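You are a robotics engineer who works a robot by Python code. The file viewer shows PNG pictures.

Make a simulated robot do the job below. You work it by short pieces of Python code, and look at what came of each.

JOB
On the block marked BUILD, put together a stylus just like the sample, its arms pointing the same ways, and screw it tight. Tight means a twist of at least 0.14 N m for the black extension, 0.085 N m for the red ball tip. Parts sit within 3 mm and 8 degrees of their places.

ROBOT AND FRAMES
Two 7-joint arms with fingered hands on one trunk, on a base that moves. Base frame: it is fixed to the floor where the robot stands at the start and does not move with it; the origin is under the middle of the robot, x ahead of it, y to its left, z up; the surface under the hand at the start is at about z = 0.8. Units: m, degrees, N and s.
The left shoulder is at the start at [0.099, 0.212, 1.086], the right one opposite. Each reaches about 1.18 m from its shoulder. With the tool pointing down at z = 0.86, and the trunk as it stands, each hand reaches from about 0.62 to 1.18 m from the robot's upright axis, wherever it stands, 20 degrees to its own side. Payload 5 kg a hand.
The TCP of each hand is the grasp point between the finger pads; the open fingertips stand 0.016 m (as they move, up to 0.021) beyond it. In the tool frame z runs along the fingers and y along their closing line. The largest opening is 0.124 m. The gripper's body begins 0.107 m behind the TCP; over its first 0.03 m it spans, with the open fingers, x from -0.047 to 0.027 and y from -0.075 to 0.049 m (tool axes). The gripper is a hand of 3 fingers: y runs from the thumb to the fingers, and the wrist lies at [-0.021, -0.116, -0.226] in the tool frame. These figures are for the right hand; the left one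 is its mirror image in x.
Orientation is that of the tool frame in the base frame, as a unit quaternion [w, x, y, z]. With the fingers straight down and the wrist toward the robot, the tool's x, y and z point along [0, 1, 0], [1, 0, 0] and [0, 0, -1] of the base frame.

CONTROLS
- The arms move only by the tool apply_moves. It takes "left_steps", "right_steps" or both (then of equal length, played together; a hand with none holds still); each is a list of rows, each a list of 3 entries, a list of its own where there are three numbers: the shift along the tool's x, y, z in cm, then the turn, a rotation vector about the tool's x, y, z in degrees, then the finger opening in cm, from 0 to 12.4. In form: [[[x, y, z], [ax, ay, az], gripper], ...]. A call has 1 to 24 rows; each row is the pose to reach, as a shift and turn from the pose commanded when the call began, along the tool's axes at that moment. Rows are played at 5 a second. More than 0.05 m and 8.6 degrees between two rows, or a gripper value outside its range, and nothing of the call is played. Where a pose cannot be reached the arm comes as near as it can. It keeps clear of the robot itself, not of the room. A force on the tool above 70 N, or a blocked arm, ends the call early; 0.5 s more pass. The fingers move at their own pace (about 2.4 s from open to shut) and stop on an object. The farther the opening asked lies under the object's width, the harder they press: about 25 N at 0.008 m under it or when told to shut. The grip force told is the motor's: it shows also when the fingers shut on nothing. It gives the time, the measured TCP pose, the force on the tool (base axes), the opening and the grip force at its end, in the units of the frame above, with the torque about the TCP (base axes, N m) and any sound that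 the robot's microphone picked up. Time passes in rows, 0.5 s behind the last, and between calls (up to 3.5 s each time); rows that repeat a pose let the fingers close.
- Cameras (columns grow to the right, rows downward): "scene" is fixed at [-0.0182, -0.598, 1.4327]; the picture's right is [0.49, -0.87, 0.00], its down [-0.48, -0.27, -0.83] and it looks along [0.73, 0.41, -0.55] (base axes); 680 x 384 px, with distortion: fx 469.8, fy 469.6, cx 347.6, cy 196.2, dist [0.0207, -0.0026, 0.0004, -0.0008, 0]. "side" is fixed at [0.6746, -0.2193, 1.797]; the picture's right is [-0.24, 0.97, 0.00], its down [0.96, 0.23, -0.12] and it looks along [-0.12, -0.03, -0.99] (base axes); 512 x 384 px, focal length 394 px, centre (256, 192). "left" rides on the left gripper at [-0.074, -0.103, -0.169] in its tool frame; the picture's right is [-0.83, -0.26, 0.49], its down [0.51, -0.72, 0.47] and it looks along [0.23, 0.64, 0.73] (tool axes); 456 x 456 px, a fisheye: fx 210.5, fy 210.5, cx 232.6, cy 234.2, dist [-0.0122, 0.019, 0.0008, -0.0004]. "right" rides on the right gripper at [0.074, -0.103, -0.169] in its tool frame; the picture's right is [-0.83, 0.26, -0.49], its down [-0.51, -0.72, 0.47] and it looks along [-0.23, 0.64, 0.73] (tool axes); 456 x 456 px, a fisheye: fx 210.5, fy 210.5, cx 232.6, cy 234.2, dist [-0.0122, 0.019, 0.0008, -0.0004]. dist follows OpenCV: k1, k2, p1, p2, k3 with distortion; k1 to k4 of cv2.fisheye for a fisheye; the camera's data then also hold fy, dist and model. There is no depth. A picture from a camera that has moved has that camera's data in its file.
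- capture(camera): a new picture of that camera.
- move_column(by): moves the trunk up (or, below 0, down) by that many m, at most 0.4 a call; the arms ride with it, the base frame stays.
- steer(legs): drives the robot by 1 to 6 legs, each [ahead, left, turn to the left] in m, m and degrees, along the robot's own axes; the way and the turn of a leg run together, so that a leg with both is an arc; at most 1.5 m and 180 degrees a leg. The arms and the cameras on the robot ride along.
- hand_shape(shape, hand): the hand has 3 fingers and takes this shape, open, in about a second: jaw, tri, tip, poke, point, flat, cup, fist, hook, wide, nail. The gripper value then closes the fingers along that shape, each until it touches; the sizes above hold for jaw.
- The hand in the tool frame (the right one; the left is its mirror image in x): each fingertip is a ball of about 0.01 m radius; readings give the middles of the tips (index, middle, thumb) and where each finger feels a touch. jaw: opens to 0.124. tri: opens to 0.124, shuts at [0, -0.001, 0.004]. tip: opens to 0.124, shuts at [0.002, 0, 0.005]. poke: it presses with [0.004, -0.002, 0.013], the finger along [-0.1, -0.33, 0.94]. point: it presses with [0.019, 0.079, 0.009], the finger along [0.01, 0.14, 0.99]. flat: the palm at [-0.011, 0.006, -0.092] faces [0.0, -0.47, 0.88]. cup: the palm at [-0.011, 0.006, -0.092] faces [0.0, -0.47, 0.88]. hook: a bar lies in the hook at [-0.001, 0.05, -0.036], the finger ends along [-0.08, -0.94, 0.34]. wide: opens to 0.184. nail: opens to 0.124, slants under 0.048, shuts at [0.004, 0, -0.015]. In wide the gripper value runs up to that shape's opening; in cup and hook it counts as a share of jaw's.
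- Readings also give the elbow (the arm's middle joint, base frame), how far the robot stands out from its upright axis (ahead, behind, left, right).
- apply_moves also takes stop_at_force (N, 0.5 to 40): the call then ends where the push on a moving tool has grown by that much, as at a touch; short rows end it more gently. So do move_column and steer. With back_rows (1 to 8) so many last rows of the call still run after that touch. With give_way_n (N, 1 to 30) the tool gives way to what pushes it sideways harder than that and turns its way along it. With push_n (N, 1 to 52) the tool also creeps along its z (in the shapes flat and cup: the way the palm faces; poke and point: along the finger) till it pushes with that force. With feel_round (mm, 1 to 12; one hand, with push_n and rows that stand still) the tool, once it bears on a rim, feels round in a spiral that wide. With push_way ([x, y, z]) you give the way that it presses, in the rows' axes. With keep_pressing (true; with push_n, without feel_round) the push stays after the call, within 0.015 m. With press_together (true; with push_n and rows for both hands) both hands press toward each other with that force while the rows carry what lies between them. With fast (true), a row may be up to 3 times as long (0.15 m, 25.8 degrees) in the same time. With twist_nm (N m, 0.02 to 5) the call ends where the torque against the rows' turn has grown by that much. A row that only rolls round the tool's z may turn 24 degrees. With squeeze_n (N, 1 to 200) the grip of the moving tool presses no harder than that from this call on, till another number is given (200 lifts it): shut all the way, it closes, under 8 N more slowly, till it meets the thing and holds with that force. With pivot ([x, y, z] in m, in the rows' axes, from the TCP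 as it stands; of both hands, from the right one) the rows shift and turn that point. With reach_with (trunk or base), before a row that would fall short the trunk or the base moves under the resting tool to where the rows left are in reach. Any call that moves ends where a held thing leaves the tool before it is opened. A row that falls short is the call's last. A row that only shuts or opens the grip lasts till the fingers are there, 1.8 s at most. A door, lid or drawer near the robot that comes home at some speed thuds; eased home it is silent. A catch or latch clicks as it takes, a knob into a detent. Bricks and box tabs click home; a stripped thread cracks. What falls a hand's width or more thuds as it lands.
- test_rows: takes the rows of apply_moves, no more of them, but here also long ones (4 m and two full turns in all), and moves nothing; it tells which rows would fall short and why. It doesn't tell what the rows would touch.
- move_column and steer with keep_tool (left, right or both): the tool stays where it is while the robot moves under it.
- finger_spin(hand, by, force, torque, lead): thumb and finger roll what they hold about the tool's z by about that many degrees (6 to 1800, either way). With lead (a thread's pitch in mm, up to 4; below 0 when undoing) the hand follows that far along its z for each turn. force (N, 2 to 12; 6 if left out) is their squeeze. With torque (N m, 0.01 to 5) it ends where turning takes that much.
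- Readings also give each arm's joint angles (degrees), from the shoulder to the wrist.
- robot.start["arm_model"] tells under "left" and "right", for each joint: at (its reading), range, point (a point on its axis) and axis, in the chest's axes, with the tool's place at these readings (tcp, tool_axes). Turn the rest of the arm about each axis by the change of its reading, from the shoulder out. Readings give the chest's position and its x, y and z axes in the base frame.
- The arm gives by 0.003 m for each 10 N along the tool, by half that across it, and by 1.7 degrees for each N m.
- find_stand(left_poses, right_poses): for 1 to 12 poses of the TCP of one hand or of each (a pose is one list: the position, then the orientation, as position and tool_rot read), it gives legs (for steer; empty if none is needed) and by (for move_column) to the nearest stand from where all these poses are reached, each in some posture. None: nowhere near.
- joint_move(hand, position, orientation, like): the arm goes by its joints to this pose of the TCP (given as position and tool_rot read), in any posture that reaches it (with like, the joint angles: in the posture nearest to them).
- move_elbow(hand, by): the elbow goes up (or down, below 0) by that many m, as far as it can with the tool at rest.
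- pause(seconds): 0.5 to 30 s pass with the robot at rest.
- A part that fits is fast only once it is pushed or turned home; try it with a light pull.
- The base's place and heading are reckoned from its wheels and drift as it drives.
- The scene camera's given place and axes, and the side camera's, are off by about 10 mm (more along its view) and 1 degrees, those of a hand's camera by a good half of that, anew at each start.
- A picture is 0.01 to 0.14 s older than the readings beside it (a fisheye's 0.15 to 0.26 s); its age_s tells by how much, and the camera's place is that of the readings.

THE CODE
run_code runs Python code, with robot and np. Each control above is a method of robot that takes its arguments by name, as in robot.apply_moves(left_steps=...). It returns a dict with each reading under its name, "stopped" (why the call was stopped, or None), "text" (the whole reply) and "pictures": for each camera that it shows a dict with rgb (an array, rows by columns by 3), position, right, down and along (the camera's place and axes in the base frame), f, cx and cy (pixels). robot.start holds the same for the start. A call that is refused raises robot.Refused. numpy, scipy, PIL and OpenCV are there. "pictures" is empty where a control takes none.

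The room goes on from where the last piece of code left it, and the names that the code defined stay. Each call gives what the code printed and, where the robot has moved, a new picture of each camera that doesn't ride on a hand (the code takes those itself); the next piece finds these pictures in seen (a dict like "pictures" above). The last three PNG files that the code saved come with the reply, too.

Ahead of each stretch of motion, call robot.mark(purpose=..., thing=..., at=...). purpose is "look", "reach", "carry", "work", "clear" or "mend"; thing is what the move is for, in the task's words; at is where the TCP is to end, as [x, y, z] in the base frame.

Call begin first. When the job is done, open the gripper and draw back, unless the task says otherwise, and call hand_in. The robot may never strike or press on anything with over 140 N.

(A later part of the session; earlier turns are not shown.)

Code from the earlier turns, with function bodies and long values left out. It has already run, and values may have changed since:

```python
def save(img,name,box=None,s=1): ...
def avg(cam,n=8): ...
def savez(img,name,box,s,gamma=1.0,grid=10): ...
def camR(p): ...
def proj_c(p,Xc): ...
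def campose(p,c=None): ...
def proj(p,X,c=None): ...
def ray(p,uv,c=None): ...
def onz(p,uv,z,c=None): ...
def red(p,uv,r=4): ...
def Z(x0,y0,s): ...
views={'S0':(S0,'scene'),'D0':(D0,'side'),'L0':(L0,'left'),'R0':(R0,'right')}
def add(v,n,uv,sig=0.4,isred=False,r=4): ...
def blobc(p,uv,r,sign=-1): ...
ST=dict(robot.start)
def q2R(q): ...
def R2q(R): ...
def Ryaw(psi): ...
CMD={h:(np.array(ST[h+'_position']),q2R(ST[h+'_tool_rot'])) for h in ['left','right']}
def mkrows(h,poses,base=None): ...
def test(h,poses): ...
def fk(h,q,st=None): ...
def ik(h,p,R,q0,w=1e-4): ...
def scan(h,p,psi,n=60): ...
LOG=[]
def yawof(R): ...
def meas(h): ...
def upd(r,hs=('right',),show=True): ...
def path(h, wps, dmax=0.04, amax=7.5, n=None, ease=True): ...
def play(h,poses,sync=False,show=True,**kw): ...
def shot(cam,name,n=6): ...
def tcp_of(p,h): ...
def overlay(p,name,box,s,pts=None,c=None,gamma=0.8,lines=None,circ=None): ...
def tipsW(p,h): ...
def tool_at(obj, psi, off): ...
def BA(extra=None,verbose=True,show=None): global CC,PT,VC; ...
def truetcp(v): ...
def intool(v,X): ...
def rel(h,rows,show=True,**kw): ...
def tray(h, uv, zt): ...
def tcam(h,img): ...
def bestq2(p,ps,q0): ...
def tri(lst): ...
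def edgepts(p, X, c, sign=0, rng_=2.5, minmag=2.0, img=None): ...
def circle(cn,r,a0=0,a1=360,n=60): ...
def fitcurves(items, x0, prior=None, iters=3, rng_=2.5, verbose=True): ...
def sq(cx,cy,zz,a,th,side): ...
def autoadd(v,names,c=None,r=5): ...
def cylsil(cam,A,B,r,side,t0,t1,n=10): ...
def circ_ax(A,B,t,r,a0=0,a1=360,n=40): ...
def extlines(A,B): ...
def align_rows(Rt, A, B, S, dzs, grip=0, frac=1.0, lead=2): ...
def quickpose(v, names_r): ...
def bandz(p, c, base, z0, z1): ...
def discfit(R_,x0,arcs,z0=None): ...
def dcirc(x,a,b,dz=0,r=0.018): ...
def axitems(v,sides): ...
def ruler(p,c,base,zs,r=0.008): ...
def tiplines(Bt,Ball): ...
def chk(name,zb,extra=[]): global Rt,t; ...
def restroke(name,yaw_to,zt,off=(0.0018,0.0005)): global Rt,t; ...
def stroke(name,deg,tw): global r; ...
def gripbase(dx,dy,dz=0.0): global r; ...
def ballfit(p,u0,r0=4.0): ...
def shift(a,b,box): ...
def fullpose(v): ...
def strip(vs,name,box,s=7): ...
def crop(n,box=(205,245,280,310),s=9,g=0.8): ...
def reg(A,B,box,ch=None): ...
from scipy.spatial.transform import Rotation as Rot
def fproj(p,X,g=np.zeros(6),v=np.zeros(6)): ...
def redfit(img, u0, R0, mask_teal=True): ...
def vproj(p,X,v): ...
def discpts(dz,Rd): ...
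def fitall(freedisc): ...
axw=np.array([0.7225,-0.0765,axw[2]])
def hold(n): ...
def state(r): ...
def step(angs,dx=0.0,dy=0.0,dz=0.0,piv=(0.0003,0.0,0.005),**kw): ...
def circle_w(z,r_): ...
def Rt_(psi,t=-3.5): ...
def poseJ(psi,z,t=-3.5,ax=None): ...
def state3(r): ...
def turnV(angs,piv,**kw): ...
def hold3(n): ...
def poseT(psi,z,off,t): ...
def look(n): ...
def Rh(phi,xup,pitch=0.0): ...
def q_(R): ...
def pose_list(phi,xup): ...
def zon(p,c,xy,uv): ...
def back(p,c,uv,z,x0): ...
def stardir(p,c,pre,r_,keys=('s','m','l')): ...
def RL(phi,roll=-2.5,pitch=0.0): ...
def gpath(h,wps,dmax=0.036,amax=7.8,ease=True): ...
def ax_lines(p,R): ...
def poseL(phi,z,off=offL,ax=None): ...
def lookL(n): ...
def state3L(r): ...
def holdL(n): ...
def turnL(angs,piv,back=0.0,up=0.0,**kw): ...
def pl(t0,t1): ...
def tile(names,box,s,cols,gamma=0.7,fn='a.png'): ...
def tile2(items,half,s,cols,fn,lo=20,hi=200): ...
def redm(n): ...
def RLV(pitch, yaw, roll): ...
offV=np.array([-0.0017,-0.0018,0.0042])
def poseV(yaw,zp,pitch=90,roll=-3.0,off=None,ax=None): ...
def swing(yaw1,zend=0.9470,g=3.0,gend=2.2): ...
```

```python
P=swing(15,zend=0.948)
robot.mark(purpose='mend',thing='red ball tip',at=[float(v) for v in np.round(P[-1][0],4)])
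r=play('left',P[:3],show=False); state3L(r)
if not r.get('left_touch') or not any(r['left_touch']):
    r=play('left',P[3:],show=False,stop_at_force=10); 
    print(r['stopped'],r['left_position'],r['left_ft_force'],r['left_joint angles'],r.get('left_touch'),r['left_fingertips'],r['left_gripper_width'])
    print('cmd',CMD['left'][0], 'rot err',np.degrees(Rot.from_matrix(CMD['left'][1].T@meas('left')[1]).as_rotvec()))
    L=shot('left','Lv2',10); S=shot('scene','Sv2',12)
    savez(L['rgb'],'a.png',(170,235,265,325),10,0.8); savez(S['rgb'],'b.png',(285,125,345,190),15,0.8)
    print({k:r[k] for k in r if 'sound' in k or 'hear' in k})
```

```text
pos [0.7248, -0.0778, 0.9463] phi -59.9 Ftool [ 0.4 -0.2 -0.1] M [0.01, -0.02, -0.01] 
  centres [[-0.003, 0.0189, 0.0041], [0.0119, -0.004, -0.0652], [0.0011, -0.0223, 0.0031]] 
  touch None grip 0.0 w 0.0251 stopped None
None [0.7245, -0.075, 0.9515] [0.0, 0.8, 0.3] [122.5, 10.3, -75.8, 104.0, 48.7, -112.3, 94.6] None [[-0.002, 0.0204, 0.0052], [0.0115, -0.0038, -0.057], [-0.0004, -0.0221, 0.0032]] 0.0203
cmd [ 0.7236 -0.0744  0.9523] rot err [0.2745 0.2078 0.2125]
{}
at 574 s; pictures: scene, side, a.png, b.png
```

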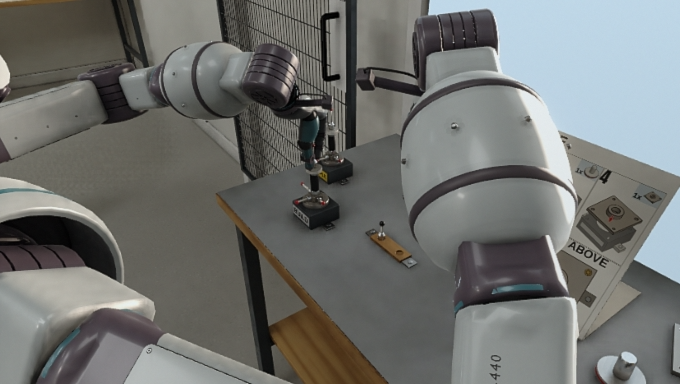

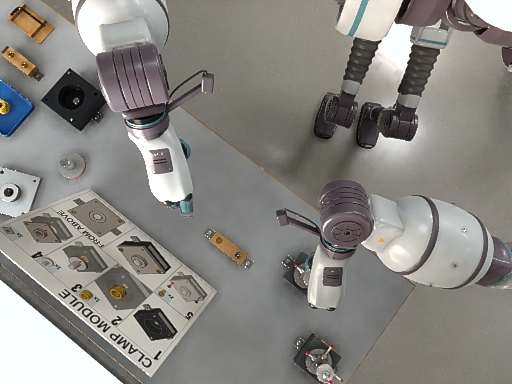

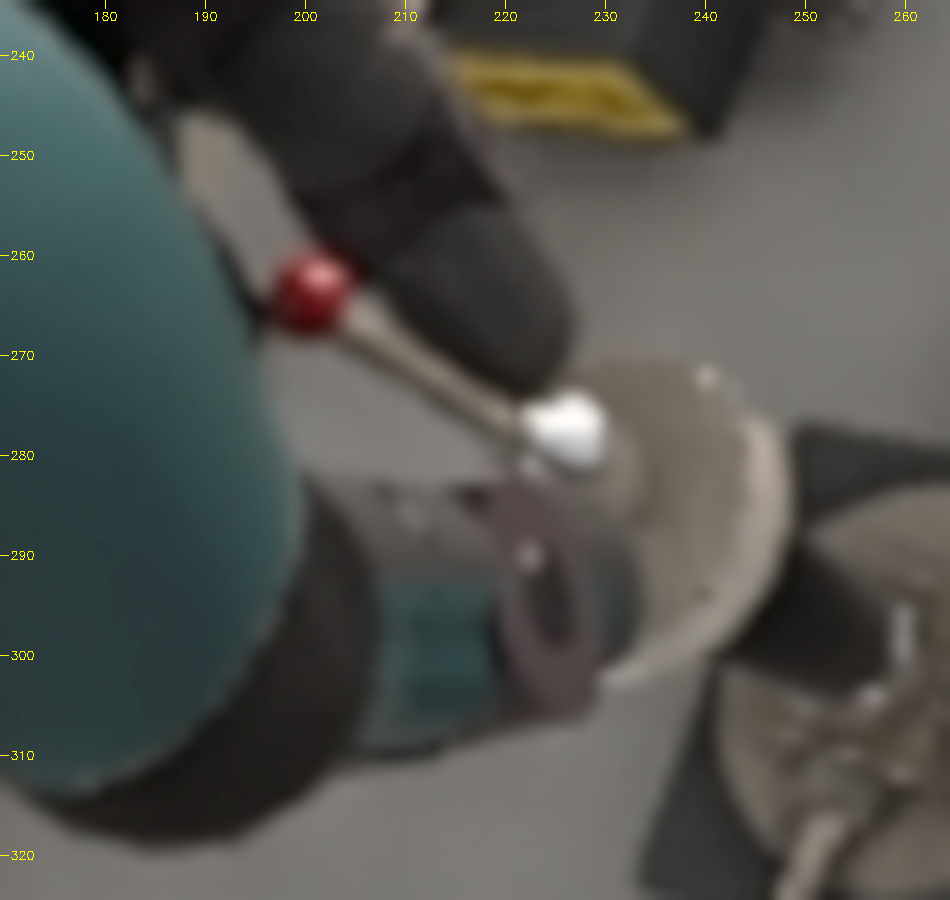

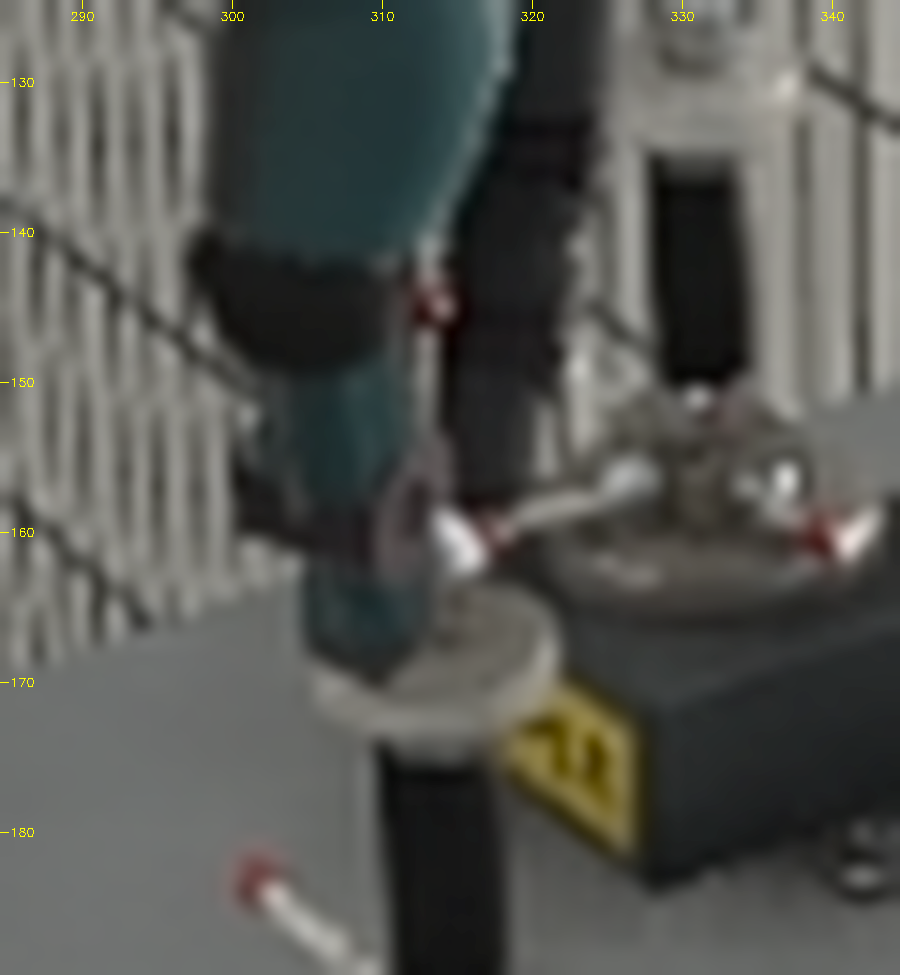

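```python
pL,RLm=meas('left'); tips=np.array(ST['left_fingertips'])@RLm.T+pL
print('tips',tips[[0,2]].round(4))
overlay(S,'b.png',(295,140,330,180),26,[tips[0],tips[2]],CC['scene'],gamma=0.7,circ=[(t_,0.008) for t_ in tips[[0,2]]],lines=[circle_w(0.9305,0.018),circle_w(0.9438,0.007)])
T=tcam('left',L['rgb'])
it=lambda X: RLm.T@(np.array(X)-pL)
b0=it([axw[0],axw[1],0.984]); B_=it([axw[0],axw[1],0.9305]); c0=it([axw[0],axw[1],0.9235])
print('axis by encoders: ball',b0,'pinch',it([axw[0],axw[1],0.9438]))
u=proj(T,b0,CC['left'])[0]; ur=red(L,red(L,u,7),6); print(u,ur)
J=np.c_[(proj(T,b0+[.001,0,0],CC['left'])[0]-u),(proj(T,b0+[0,.001,0],CC['left'])[0]-u)]
print('ball offset mm',np.linalg.solve(J,ur-u))
ft=np.array(ST['left_fingertips'])
overlay(T,'a.png',(185,245,265,315),13,[ft[0],ft[2]],CC['left'],gamma=0.7,lines=tiplines(B_,b0)+[circ_ax(B_,b0,0,0.018),circ_ax(c0,b0,0,0.018)],circ=[(b0,0.004),(ft[0],0.008),(ft[2],0.008)])
```

```text
tips [[ 0.7449 -0.0717  0.9473]
 [ 0.7034 -0.081   0.9473]]
axis by encoders: ball [-0.0008 -0.0008 -0.0326] pinch [-0.001  -0.0027  0.0076]
[200.5912 266.5068] [201.2354 263.2317]
ball offset mm [-1.3556  2.8166]
at 574 s; pictures: b.png, a.png
```

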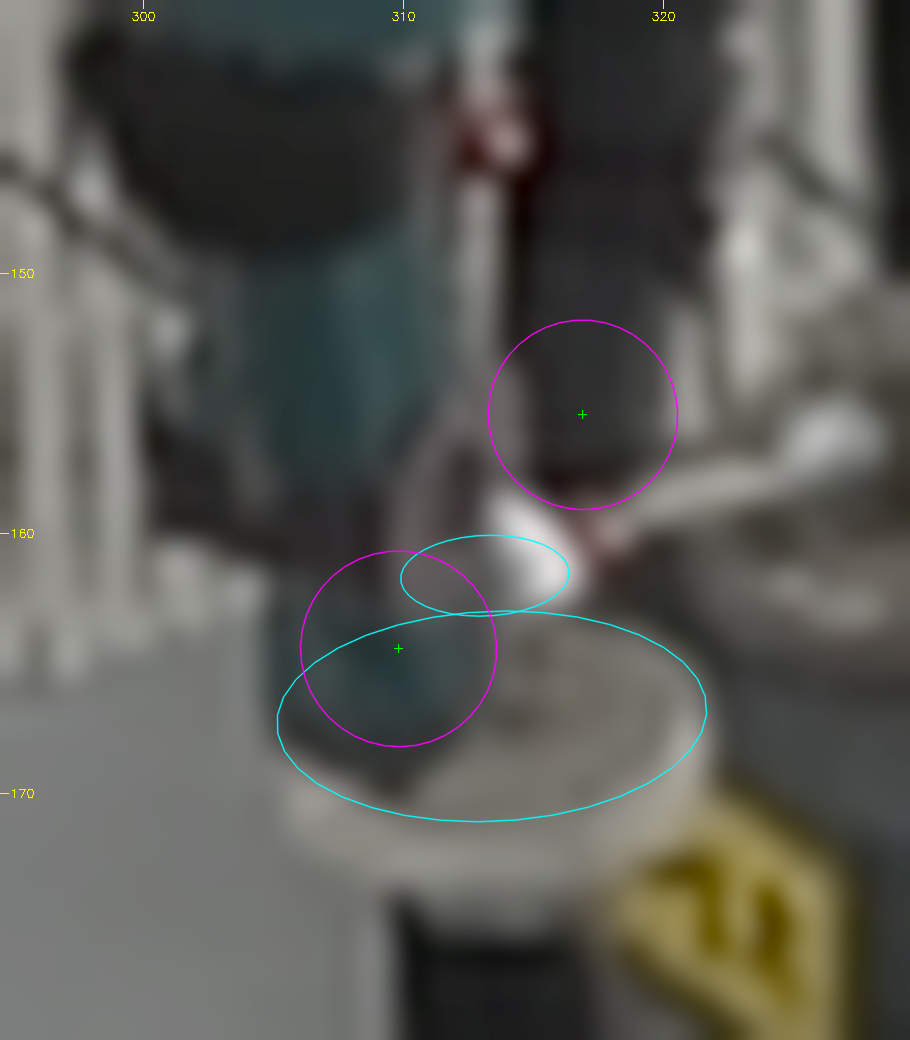

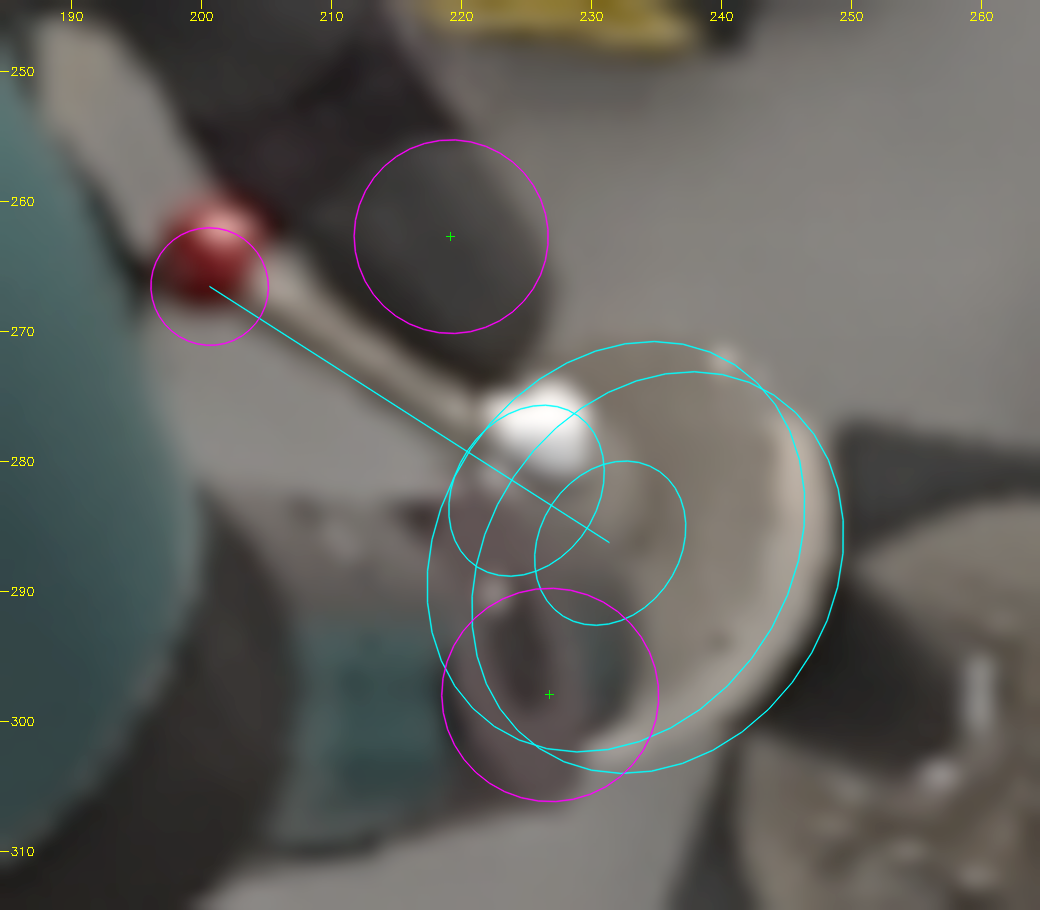

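```python
def stV(r):
    R=q2R(r['left_tool_rot']); F=R.T@np.array(r.get('left_mean force') or r['left_ft_force'])
    ft=np.array(r['left_fingertips'])*1000
    print('t',r['clock'],'pos',np.round(np.array(r['left_position'])*1000-[722.5,-76.5,0],1),'yaw %.1f'%yawof(R),'Ftool',np.round(F,1),'Mz',r['left_moment'][2],'c',ft[0],ft[2],'grip',r['left_finger_force'],'stopped',r['stopped'],{k:r[k] for k in r if 'sound' in k or 'hear' in k})
def holdV(n):
    Lm=[];T=[];F=[];C=[]
    for i in range(n):
        r=robot.pause(seconds=0.5); Lm.append(r['left_moment']); F.append(r['left_mean force']); C.append(r['left_fingertips'])
        tc=r.get('left_touch')
        if tc and tc[0] and tc[2]: T.append([tc[0],tc[2]])
        if tc and tc[1]: print('middle touches',tc[1])
    upd(r,('left',),False); stV(r)
    M=np.mean(Lm,0); Fm=np.mean(F,0); print('Mz',[l[2] for l in Lm],'mean M',np.round(M,3))
    if T:
        print('touches',np.round(np.array(T)*1000,1).tolist())
        T=np.mean(T,0); R=q2R(r['left_tool_rot']); c=R@T.mean(0); C=np.mean(C,0)[[0,2]]
        print('touch mean',np.round(T*1000,1).tolist(),'axis off the line of centres %.1f mm'%(1930*(T[:,0].mean()-C[:,0].mean())),'twist about touch middle %.3f'%(M-np.cross(c,Fm))[2])
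    return r
robot.mark(purpose='mend',thing='red ball tip',at=[0.7255,-0.075,0.9484])
d=np.array([-0.03,0.11,0.30])
rows=[[list(d*0.5),[0,0,0],1.9],[list(d),[0,0,0],1.7],[list(d),[0,0,0],1.7]]+[[list(d),[0,0,0],0.0]]*2
r=rel('left',rows,show=False,squeeze_n=8); stV(r); print(r.get('left_touch'))
r=holdV(3)
```

```text
t 576.4 pos [  2.    1.8 949.1] yaw 14.8 Ftool [ 0.1 -0.9 -0.1] Mz -0.02 c [-4.4 11.2  5.7] [  0.4 -18.    4.8] grip 7.3 stopped None {}
[[-0.0028, 0.0041, 0.0056], None, [-0.0009, -0.01, 0.0043]]
t 577.9 pos [  2.    1.8 949.2] yaw 14.8 Ftool [ 0.7 -2.   0.3] Mz 0.0 c [-4.4 11.2  5.7] [  0.4 -18.    4.8] grip 7.9 stopped None {}
Mz [0.02, 0.01, 0.0] mean M [-0.007  0.02   0.01 ]
touches [[[-3.2, 3.5, 5.3], [-1.2, -9.6, 3.6]], [[-2.5, 4.7, 4.9], [-0.8, -10.2, 4.3]], [[-3.0, 3.1, 5.8], [-1.4, -9.5, 4.5]]]
touch mean [[-2.9, 3.8, 5.3], [-1.1, -9.8, 4.1]] axis off the line of centres -0.0 mm twist about touch middle 0.015
at 578 s; pictures: scene, side
```

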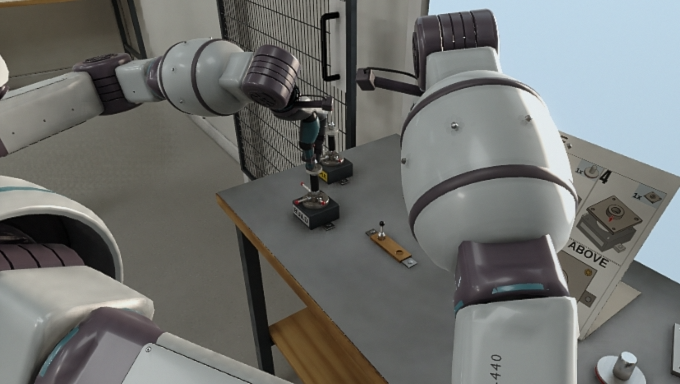

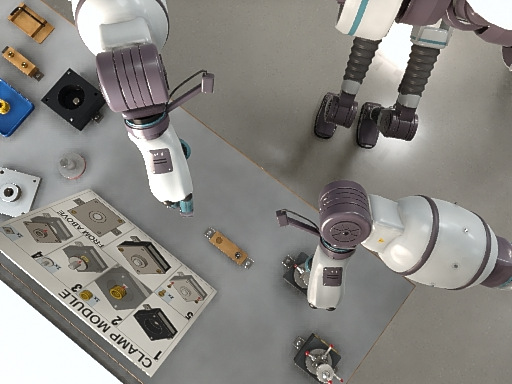

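```python
def turnV(angs,piv,sh=(0,0,0),lead=0,**kw):
    p0_,R0_=CMD['left']; dn=R0_.T@np.array([0,0,-1.]); piv=np.array(piv); sh=np.array(sh,float)
    rows=[[[float(v) for v in sh*min(1,(i+1)/2)],[float(v) for v in dn*a],0] for i,a in enumerate([0]*lead+list(angs))]
    t_=robot.test_rows(left_steps=rows)['text']; assert 'every row is in reach' in t_, t_
    r=rel('left',rows,pivot=[float(v) for v in piv],show=False,**kw)
    R1_=R0_@Rot.from_rotvec(dn*np.radians(angs[-1])).as_matrix()
    CMD['left']=(p0_+R0_@(piv+sh/100)-R1_@piv,R1_)
    if r['stopped']: CMD['left']=meas('left')
    stV(r); print(r.get('left_touch')); return r
robot.mark(purpose='work',thing='red ball tip',at=[0.7245,-0.0747,0.9487])
r=turnV([0.5,1.8,3.8,6,8.2,10,11],(-0.002,-0.0025,0.0047),sh=(0,-0.06,0.06),lead=2,squeeze_n=21,twist_nm=0.14)
if np.linalg.norm(r['left_ft_force'])<9: r=holdV(4)
```

```text
t 580.0 pos [  1.3  -0.7 948.2] yaw 4.1 Ftool [-4.7 -5.1 -0.2] Mz -0.04 c [-8.7  7.8  3.8] [ -1.2 -15.5   3.2] grip 21.2 stopped None {}
[[-0.0051, 0.0032, 0.0043], None, [-0.0006, -0.0075, 0.0037]]
middle touches [0.0058, 0.0005, -0.0328]
t 582.1 pos [  4.3  -3.2 953.3] yaw 4.1 Ftool [-11.4   4.   -7.1] Mz 0.04 c [-3.2  8.1  4.4] [-11.4  -0.8  -0.1] grip 7.6 stopped None {}
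Mz [0.05, 0.08, 0.02, 0.04] mean M [-0.095 -0.008  0.048]
touches [[[-3.4, 1.5, 6.4], [-4.5, -3.4, 5.0]], [[-1.0, 4.5, 7.3], [-3.4, -4.7, 8.5]], [[-3.5, 3.2, 4.6], [-5.2, 0.6, 5.9]]]
touch mean [[-2.6, 3.1, 6.1], [-4.4, -2.5, 6.5]] axis off the line of centres 9.2 mm twist about touch middle 0.047
at 582 s; pictures: scene, side
```

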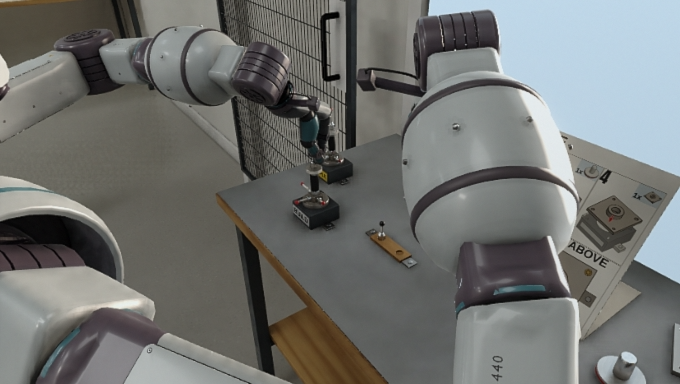

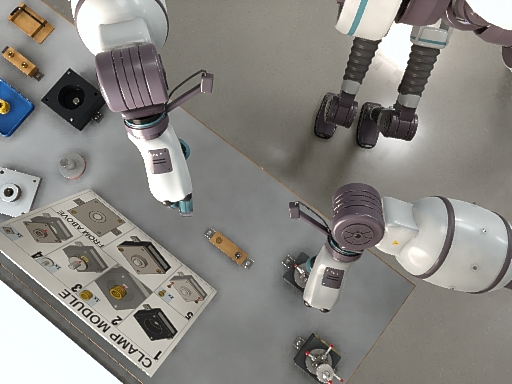

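```python
robot.mark(purpose='mend',thing='red ball tip',at=[0.7245,-0.0747,0.9505])
r=rel('left',[[[0,0,-0.15],[0,0,0],2.3]]*3,show=False); stV(r); print(r.get('left_touch'),r['left_joint angles'])
L=shot('left','Lv3',10); S=shot('scene','Sv3',12)
savez(L['rgb'],'a.png',(170,235,265,325),10,0.8); savez(S['rgb'],'b.png',(285,125,345,190),15,0.8)
```

```text
t 583.2 pos [  2.5   1.2 950.4] yaw 4.0 Ftool [-4.2  1.8 -2.1] Mz -0.01 c [-2.  20.9  6.3] [  1.6 -26.4   3.4] grip 0.1 stopped None {}
None [130.6, 14.6, -84.9, 106.4, 56.0, -97.9, 91.7]
at 583 s; pictures: scene, side, a.png, b.png
```

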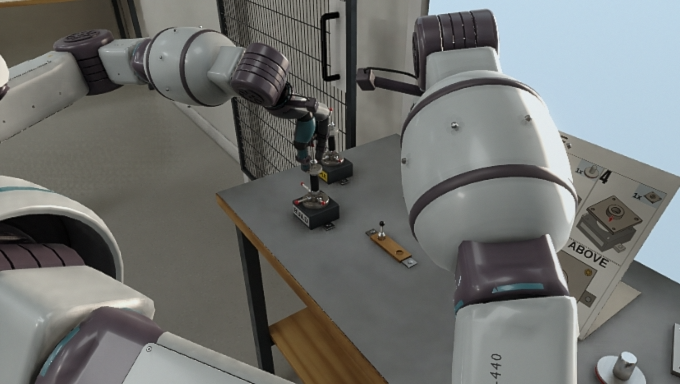

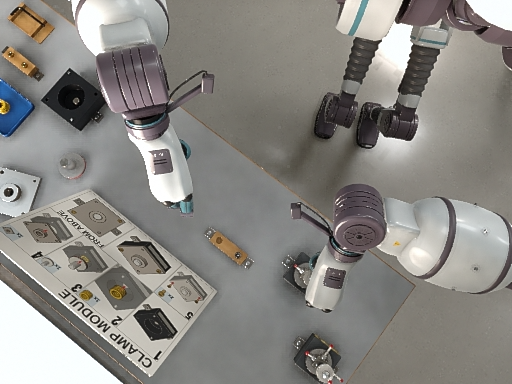

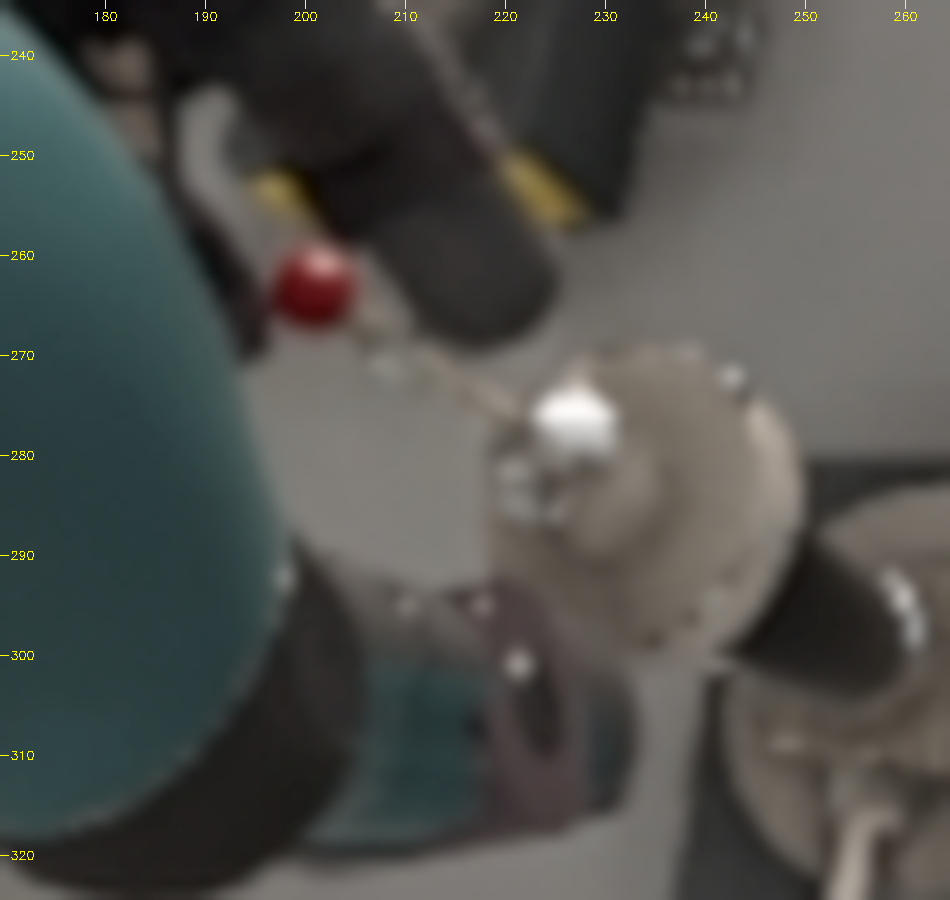

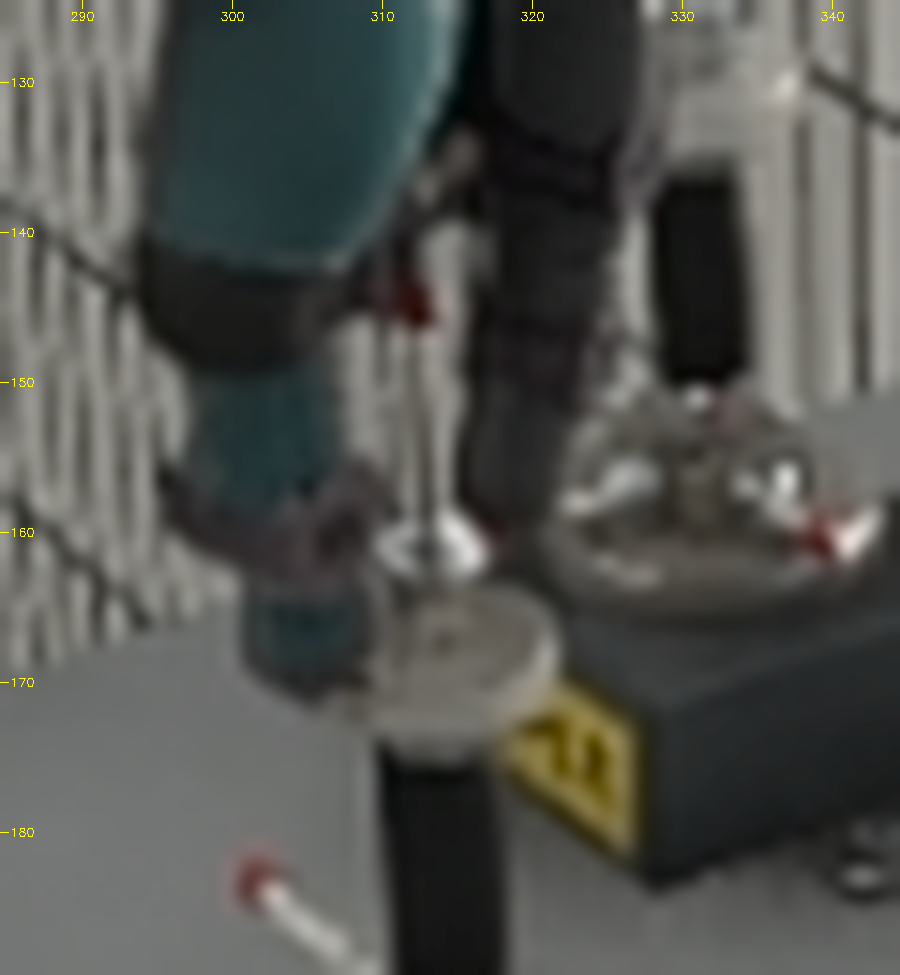

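```python
S=shot('scene','Sv3',40); L=shot('left','Lv3',40)
tile2([(n,(313,164)) for n in ['S31','S79','S80','S81','Sv2','Sv3']],10,22,3,'a.png',lo=50,hi=190)
tile2([('S0',(331,127)),('S79',(331,127)),('Sv3',(313,164))],10,22,3,'b.png',lo=50,hi=190)
tile2([('Lv2',(228,282)),('Lv3',(228,282)),('t71',(227,286)),('t74',(240,283)),('t76',(238,283)),('t78',(234,284))],14,16,3,'c.png',lo=50,hi=190)
keys=set()
for e in LOG: keys|=set(e.keys())
print(keys)
import re
print(set(l.split(':')[0] for e in LOG for l in e['text'].split('\n')))
```

```text
{'stopped in row 4 (left hand)', 'right_position', 'clock', 'right_tool_rot', 'the right tool went since the first touch', 'right_moment', 'right_shape', 'left_ft_force', 'left_elbow', 'fingers rolled', 'text', "left joints allow a turn about the tool's z of", 'left_joint angles', 'chest axes', 'stopped in row 6 (left hand)', 'stopped in row 7 (right hand)', 'trunk travel left (down, up)', 'stopped', 'right_elbow', 'stopped in row 7 (left hand)', 'right_joint angles', 'left_gripper_width', 'stopped in row 11 (right hand)', 'left_touch', 'right hand out of reach, approached as far as the arm can', 'right_touch', 'right_fingertips', "right joints allow a turn about the tool's z of", 'right_gripper_width', 'stopped in row 8 (right hand)', 'stopped in row 12 (right hand)', 'right_ft_force', 'stands out', 'stopped in row 9 (right hand)', 'stopped in row 6 (right hand)', 'robot x, y, heading', 'chest position', 'stopped in row 10 (right hand)', 'left_moment', 'left_tool_rot', 'left_finger_force', 'left_shape', 'left_fingertips', 'stopped in row 12 (left hand)', 'right_finger_force', 'right_mean force', 'left_position', 'strokes', 'left_mean force'}
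{'stopped in row 4 (left hand)', 'right_position', 'stopped in row 12 (right hand)', 'clock', 'right_tool_rot', 'the right tool went since the first touch', 'right_moment', 'right_ft_force', 'right_shape', 'left_ft_force', 'stands out', 'left_elbow', 'stopped in row 9 (right hand)', 'stopped in row 6 (right hand)', 'fingers rolled', "left joints allow a turn about the tool's z of", 'left_joint angles', 'chest axes', 'robot x, y, heading', 'chest position', 'stopped in row 6 (left hand)', 'stopped in row 10 (right hand)', 'left_moment', 'left_tool_rot', 'stopped in row 7 (right hand)', 'left_finger_force', 'left_shape', 'trunk travel left (down, up)', 'right_elbow', 'stopped', 'stopped in row 7 (left hand)', 'right_joint angles', 'left_gripper_width', 'stopped in row 11 (right hand)', 'left_touch', 'left_fingertips', 'right hand out of reach, approached as far as the arm can', 'strokes', 'stopped in row 12 (left hand)', 'right_finger_force', 'right_touch', 'right_mean force', 'right_fingertips', "right joints allow a turn about the tool's z of", 'left_position', 'right_gripper_width', 'stopped in row 8 (right hand)', 'left_mean force'}
at 583 s; pictures: a.png, b.png, c.png
```

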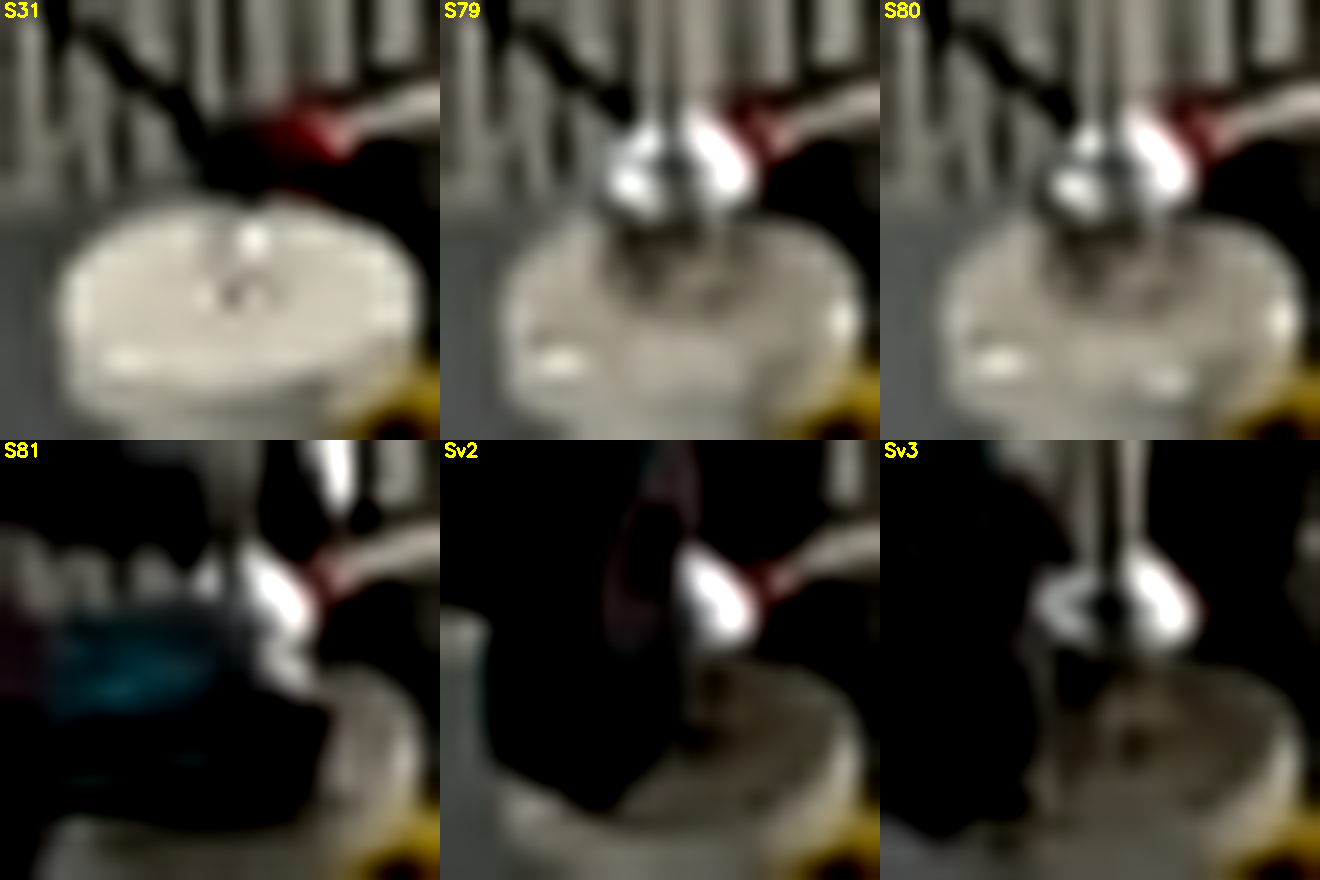

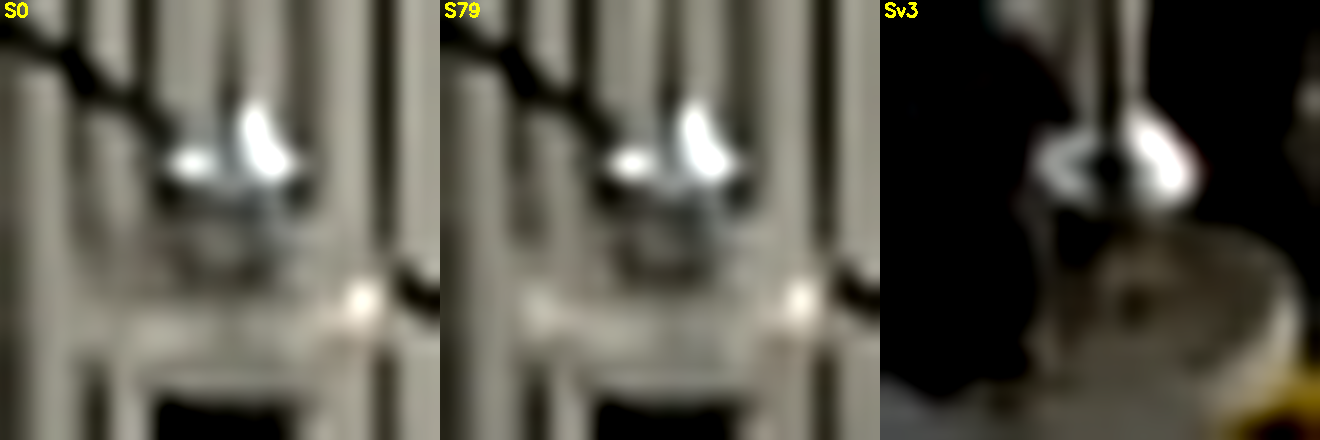

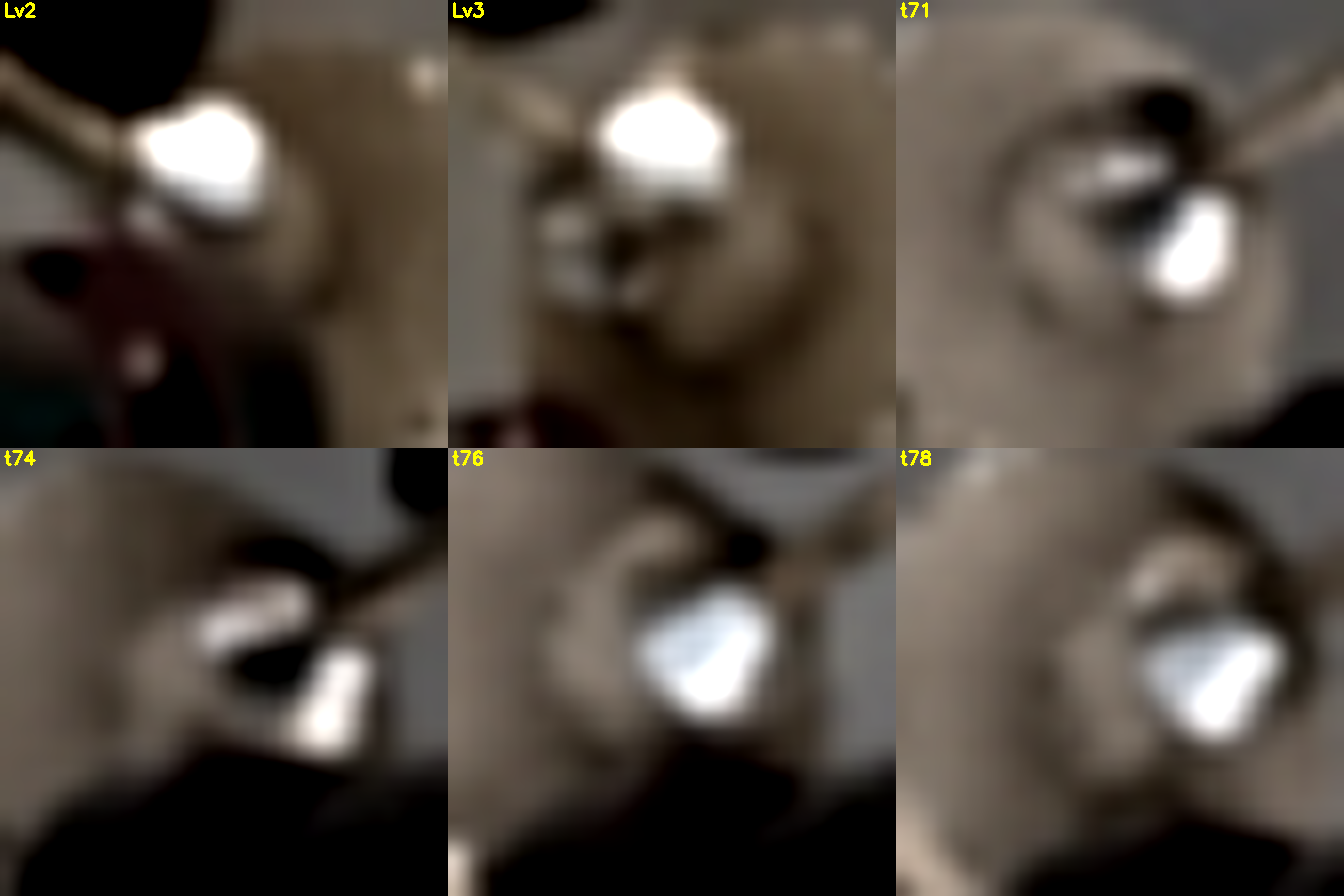

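```python
robot.mark(purpose='work',thing='red ball tip',at=[0.7243,-0.0753,0.9484])
d=np.array([0.0,-0.07,0.2])
rows=[[list(d*0.6),[0,0,0],1.8],[list(d),[0,0,0],1.6]]+[[list(d),[0,0,0],0.0]]*3
r=rel('left',rows,show=False,squeeze_n=6); stV(r); print(r.get('left_touch'))
r=holdV(2)
tc=r.get('left_touch')
if tc and tc[0] and tc[2] and tc[0][1]<0.008 and tc[2][1]>-0.012:
    r=rel('left',[[[0,0,-z],[0,0,0],0] for z in (0.07,0.15,0.23,0.3)],show=False); stV(r); print(r['left_ft_force'],r.get('left_touch'))
    for i in range(3):
        r=robot.pause(seconds=0.5); stV(r); print(r.get('left_touch'))
    upd(r,('left',),False)
```

```text
t 585.5 pos [  2.6   2.2 948.2] yaw 4.0 Ftool [0.2 0.6 0. ] Mz 0.02 c [-2.7 12.5  4.7] [ -0.7 -17.8   2.7] grip 5.7 stopped None {}
[[-0.0037, 0.0038, 0.0045], None, [-0.0005, -0.0122, 0.0062]]
t 586.5 pos [  2.5   2.2 948.4] yaw 4.0 Ftool [-0.3  0.2 -0.2] Mz 0.04 c [-2.6 11.8  5.9] [ -0.7 -17.8   2.7] grip 5.7 stopped None {}
Mz [0.02, 0.04] mean M [ 0.01 -0.02  0.03]
touches [[[-2.3, 4.9, 4.9], [-1.1, -11.5, 5.9]], [[-2.8, 3.7, 5.1], [-1.4, -11.7, 5.8]]]
touch mean [[-2.6, 4.3, 5.0], [-1.2, -11.6, 5.8]] axis off the line of centres -0.5 mm twist about touch middle 0.029
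t 587.8 pos [  1.8   2.4 949.7] yaw 4.0 Ftool [0.3 0.2 2.1] Mz 0.03 c [-2.9 11.6  5.1] [  0.  -17.5   3.8] grip 5.4 stopped None {}
[0.3, 0.3, -2.1] [[-0.0028, 0.004, 0.0051], None, [-0.0011, -0.01, 0.0038]]
t 588.3 pos [  1.9   2.5 949.2] yaw 4.0 Ftool [ 0.4 -0.   2.4] Mz 0.02 c [-2.7 11.2  5. ] [  0.  -17.5   3.8] grip 5.5 stopped None {}
[[-0.0031, 0.0034, 0.0045], None, [-0.0007, -0.0105, 0.0046]]
t 588.8 pos [  1.7   2.5 949.4] yaw 4.0 Ftool [ 0.4 -0.4  2.6] Mz 0.03 c [-2.7 11.2  5. ] [  0.  -17.5   3.8] grip 6.0 stopped None {}
[[-0.0024, 0.0039, 0.0058], None, [-0.0015, -0.0096, 0.0034]]
t 589.3 pos [  1.8   2.5 949.4] yaw 4.0 Ftool [ 0.5 -0.5  2.7] Mz 0.0 c [-2.7 11.2  5. ] [  0.  -17.5   3.8] grip 6.2 stopped None {}
[[-0.0026, 0.0039, 0.005], None, [-0.0012, -0.0099, 0.0038]]
at 589 s; pictures: scene, side
```

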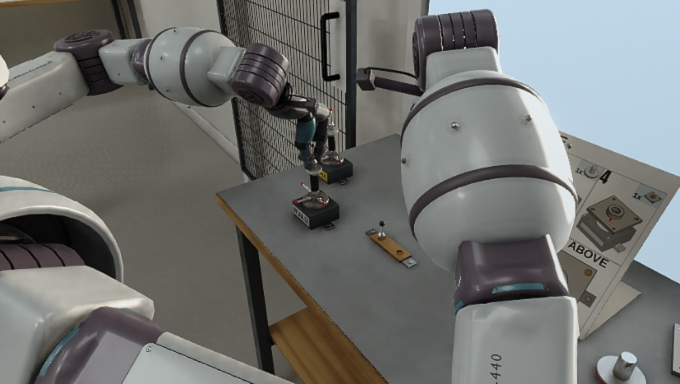

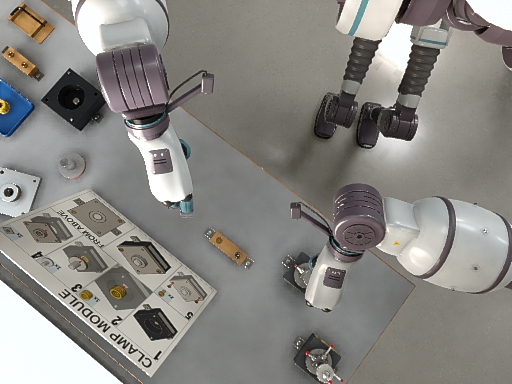

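```python
r=rel('left',[[[0,0,-z],[0,0,0],0] for z in (0.07,0.15,0.23,0.3)],show=False); stV(r); print(r['left_ft_force'],r.get('left_touch'))
for i in range(2):
    r=robot.pause(seconds=0.5); stV(r); print(r.get('left_touch'))
upd(r,('left',),False); print(CMD['left'][0])
```

```text
t 590.6 pos [  2.1   1.1 953.7] yaw 4.0 Ftool [ 0.4  0.9 -0.7] Mz -0.01 c [-2.7 11.2  5. ] [ -0.5 -17.5   2.8] grip 3.3 stopped None {}
[0.8, 0.5, 0.7] [[-0.0035, 0.0055, 0.0089], None, [-0.002, -0.0086, 0.007]]
t 591.1 pos [  2.1   1.2 953.7] yaw 4.0 Ftool [ 0.5  0.8 -1. ] Mz 0.0 c [-2.7 11.2  5. ] [ -0.5 -17.5   2.8] grip 2.3 stopped None {}
[[-0.0025, 0.005, 0.0091], None, [-0.0011, -0.009, 0.008]]
t 591.6 pos [  2.1   1.2 953.8] yaw 4.0 Ftool [ 0.8 -0.3 -1. ] Mz 0.0 c [-2.7 11.2  5. ] [ -0.5 -17.5   2.8] grip 3.7 stopped None {}
[[-0.0032, 0.0044, 0.0088], None, [-0.0012, -0.0082, 0.0089]]
[ 0.7238 -0.075   0.9542]
at 592 s; pictures: scene, side
```

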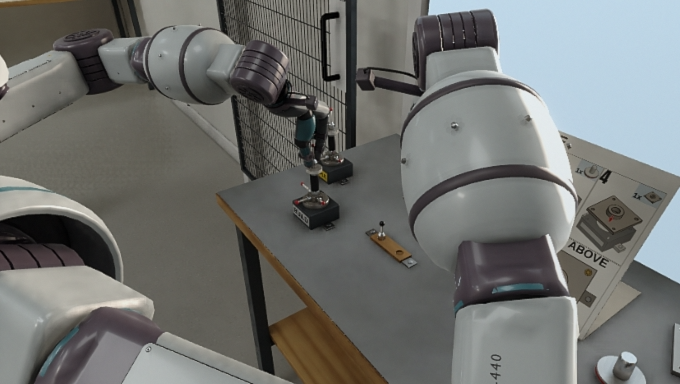

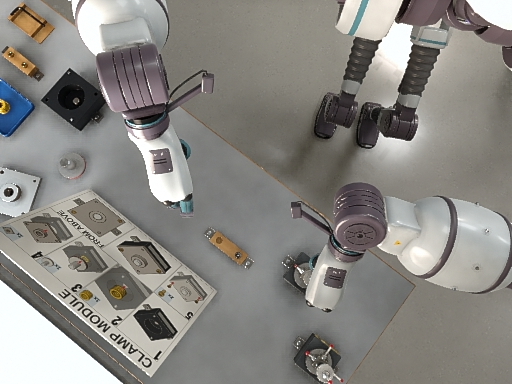

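```python
def poseH(phi,z,off=(0,-0.001,0.0),roll=6.0):
    R=RLV(0,phi+90,roll); p=np.array([axw[0],axw[1],0])-R@np.array(off); return np.array([p[0],p[1],z]),R
def swingback(phi1,zend=0.9445,g=3.0,gend=2.1):
    p0,R_=CMD['left']; P=[(p0,R_,g),(p0,R_,g)]
    pe,Re=poseH(phi1,zend); y0=yawof(R_)
    v=np.array([0.3,0.6,0.85]+[1]*11+[0.85,0.6,0.3]); s=np.cumsum(v)/v.sum()
    for e in s:
        R=RLV(90*(1-e),y0+(phi1+90-y0)*e,-3+9*e); p=p0*(1-e)+pe*e+[0,0,0.005*np.sin(np.pi*e)]
        P.append((p,R,g if e<0.9 else gend))
    return P
for ph in (-45,-52,-58):
    P=swingback(ph); print(ph,len(P))
    test('left',P+[(*poseH(a,0.9395,(0,-0.001,0.004)),2.1) for a in (ph-8,-75,-90,-102,-112)])
```

```text
-45 19
every row is in reach
left fingertips at the last pose, as now bent (base frame): [[0.734, -0.083, 0.942], [0.745, -0.011, 0.928], [0.709, -0.07, 0.942]]
-52 19
every row is in reach
left fingertips at the last pose, as now bent (base frame): [[0.734, -0.083, 0.942], [0.745, -0.011, 0.928], [0.709, -0.07, 0.942]]
-58 19
every row is in reach
left fingertips at the last pose, as now bent (base frame): [[0.734, -0.083, 0.942], [0.745, -0.011, 0.928], [0.709, -0.07, 0.942]]
at 592 s; pictures: scene, side
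```

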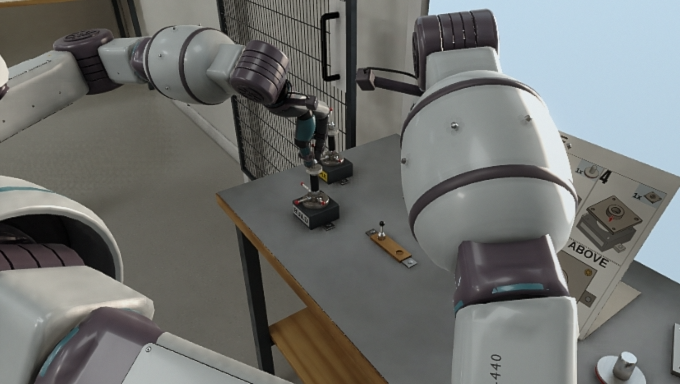

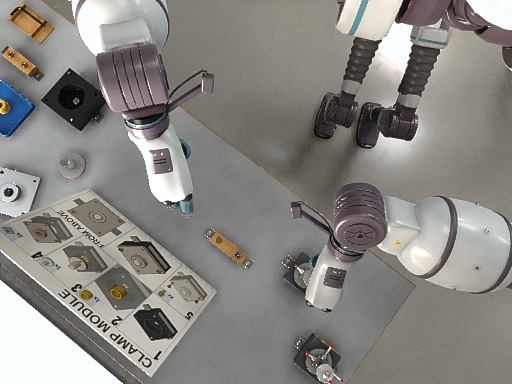

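```python
P=swingback(-50)
robot.mark(purpose='mend',thing='red ball tip',at=[float(v) for v in np.round(poseH(-50,0.9395)[0],4)])
r=play('left',P,show=False,stop_at_force=12); state3L(r); print(r['left_joint angles'],r['left_elbow'])
L=shot('left','Lv4',12); S=shot('scene','Sv4',12)
def axis_cam(name):
    p=views[name][0]; T=tcam('left',p['rgb']); st=p['st']; R=q2R(st['left_tool_rot']); pL=np.array(st['left_position'])
    b0=R.T@(np.array([axw[0],axw[1],0.9845])-pL); u=proj(T,b0,CC['left'])[0]; ur=red(p,red(p,u,7),6)
    ey=R.T@np.cross([0,0,1.],R[:,2]); ez=np.array([0,0,1.])
    J=np.c_[(proj(T,b0+ey*.001,CC['left'])[0]-u),(proj(T,b0+ez*.001,CC['left'])[0]-u)]
    d=np.linalg.solve(J,ur-u); a=R.T@(np.array([axw[0],axw[1],0.9415])-pL)*1000
    print(name,'encoders y,z',a[1:].round(1),'camera',(a[1:]+d).round(1),'px/mm',J.round(2).tolist())
for n in ('L82','L83','L86','L87','Lv1','Lv4'): axis_cam(n)
savez(L['rgb'],'a.png',(175,225,280,335),9,0.8)
```

```text
pos [0.7242, -0.0751, 0.945] phi -50.1 Ftool [-0.1 -0.2 -0.4] M [0.01, -0.03, -0.02] 
  centres [[-0.0023, 0.0181, 0.005], [0.0132, -0.0056, -0.0576], [0.0002, -0.02, 0.0036]] 
  touch None grip 0.0 w 0.0208 stopped None
[77.8, 19.7, -64.0, 124.9, -25.3, -75.8, 155.5] [0.43, 0.4216, 0.7553]
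L82 encoders y,z [0.6 3.4] camera [-3.8 -5.3] px/mm [[-0.31, 0.4], [-0.85, 0.39]]
L83 encoders y,z [-1.1  2.8] camera [-5.4 -7.7] px/mm [[-0.3, 0.4], [-0.86, 0.39]]
L86 encoders y,z [-2.  4.] camera [-0.2  4.6] px/mm [[-0.3, 0.41], [-0.86, 0.38]]
L87 encoders y,z [-0.2 -3.7] camera [ -6.9 -15.1] px/mm [[-0.31, 0.43], [-0.87, 0.41]]
Lv1 encoders y,z [ 1.2 -8.3] camera [ -2.5 -17.2] px/mm [[-0.29, 0.46], [-0.88, 0.42]]
Lv4 encoders y,z [-1.8 -0. ] camera [-4.2 -6.8] px/mm [[-0.24, 0.43], [-0.91, 0.38]]
at 597 s; pictures: scene, side, a.png
```

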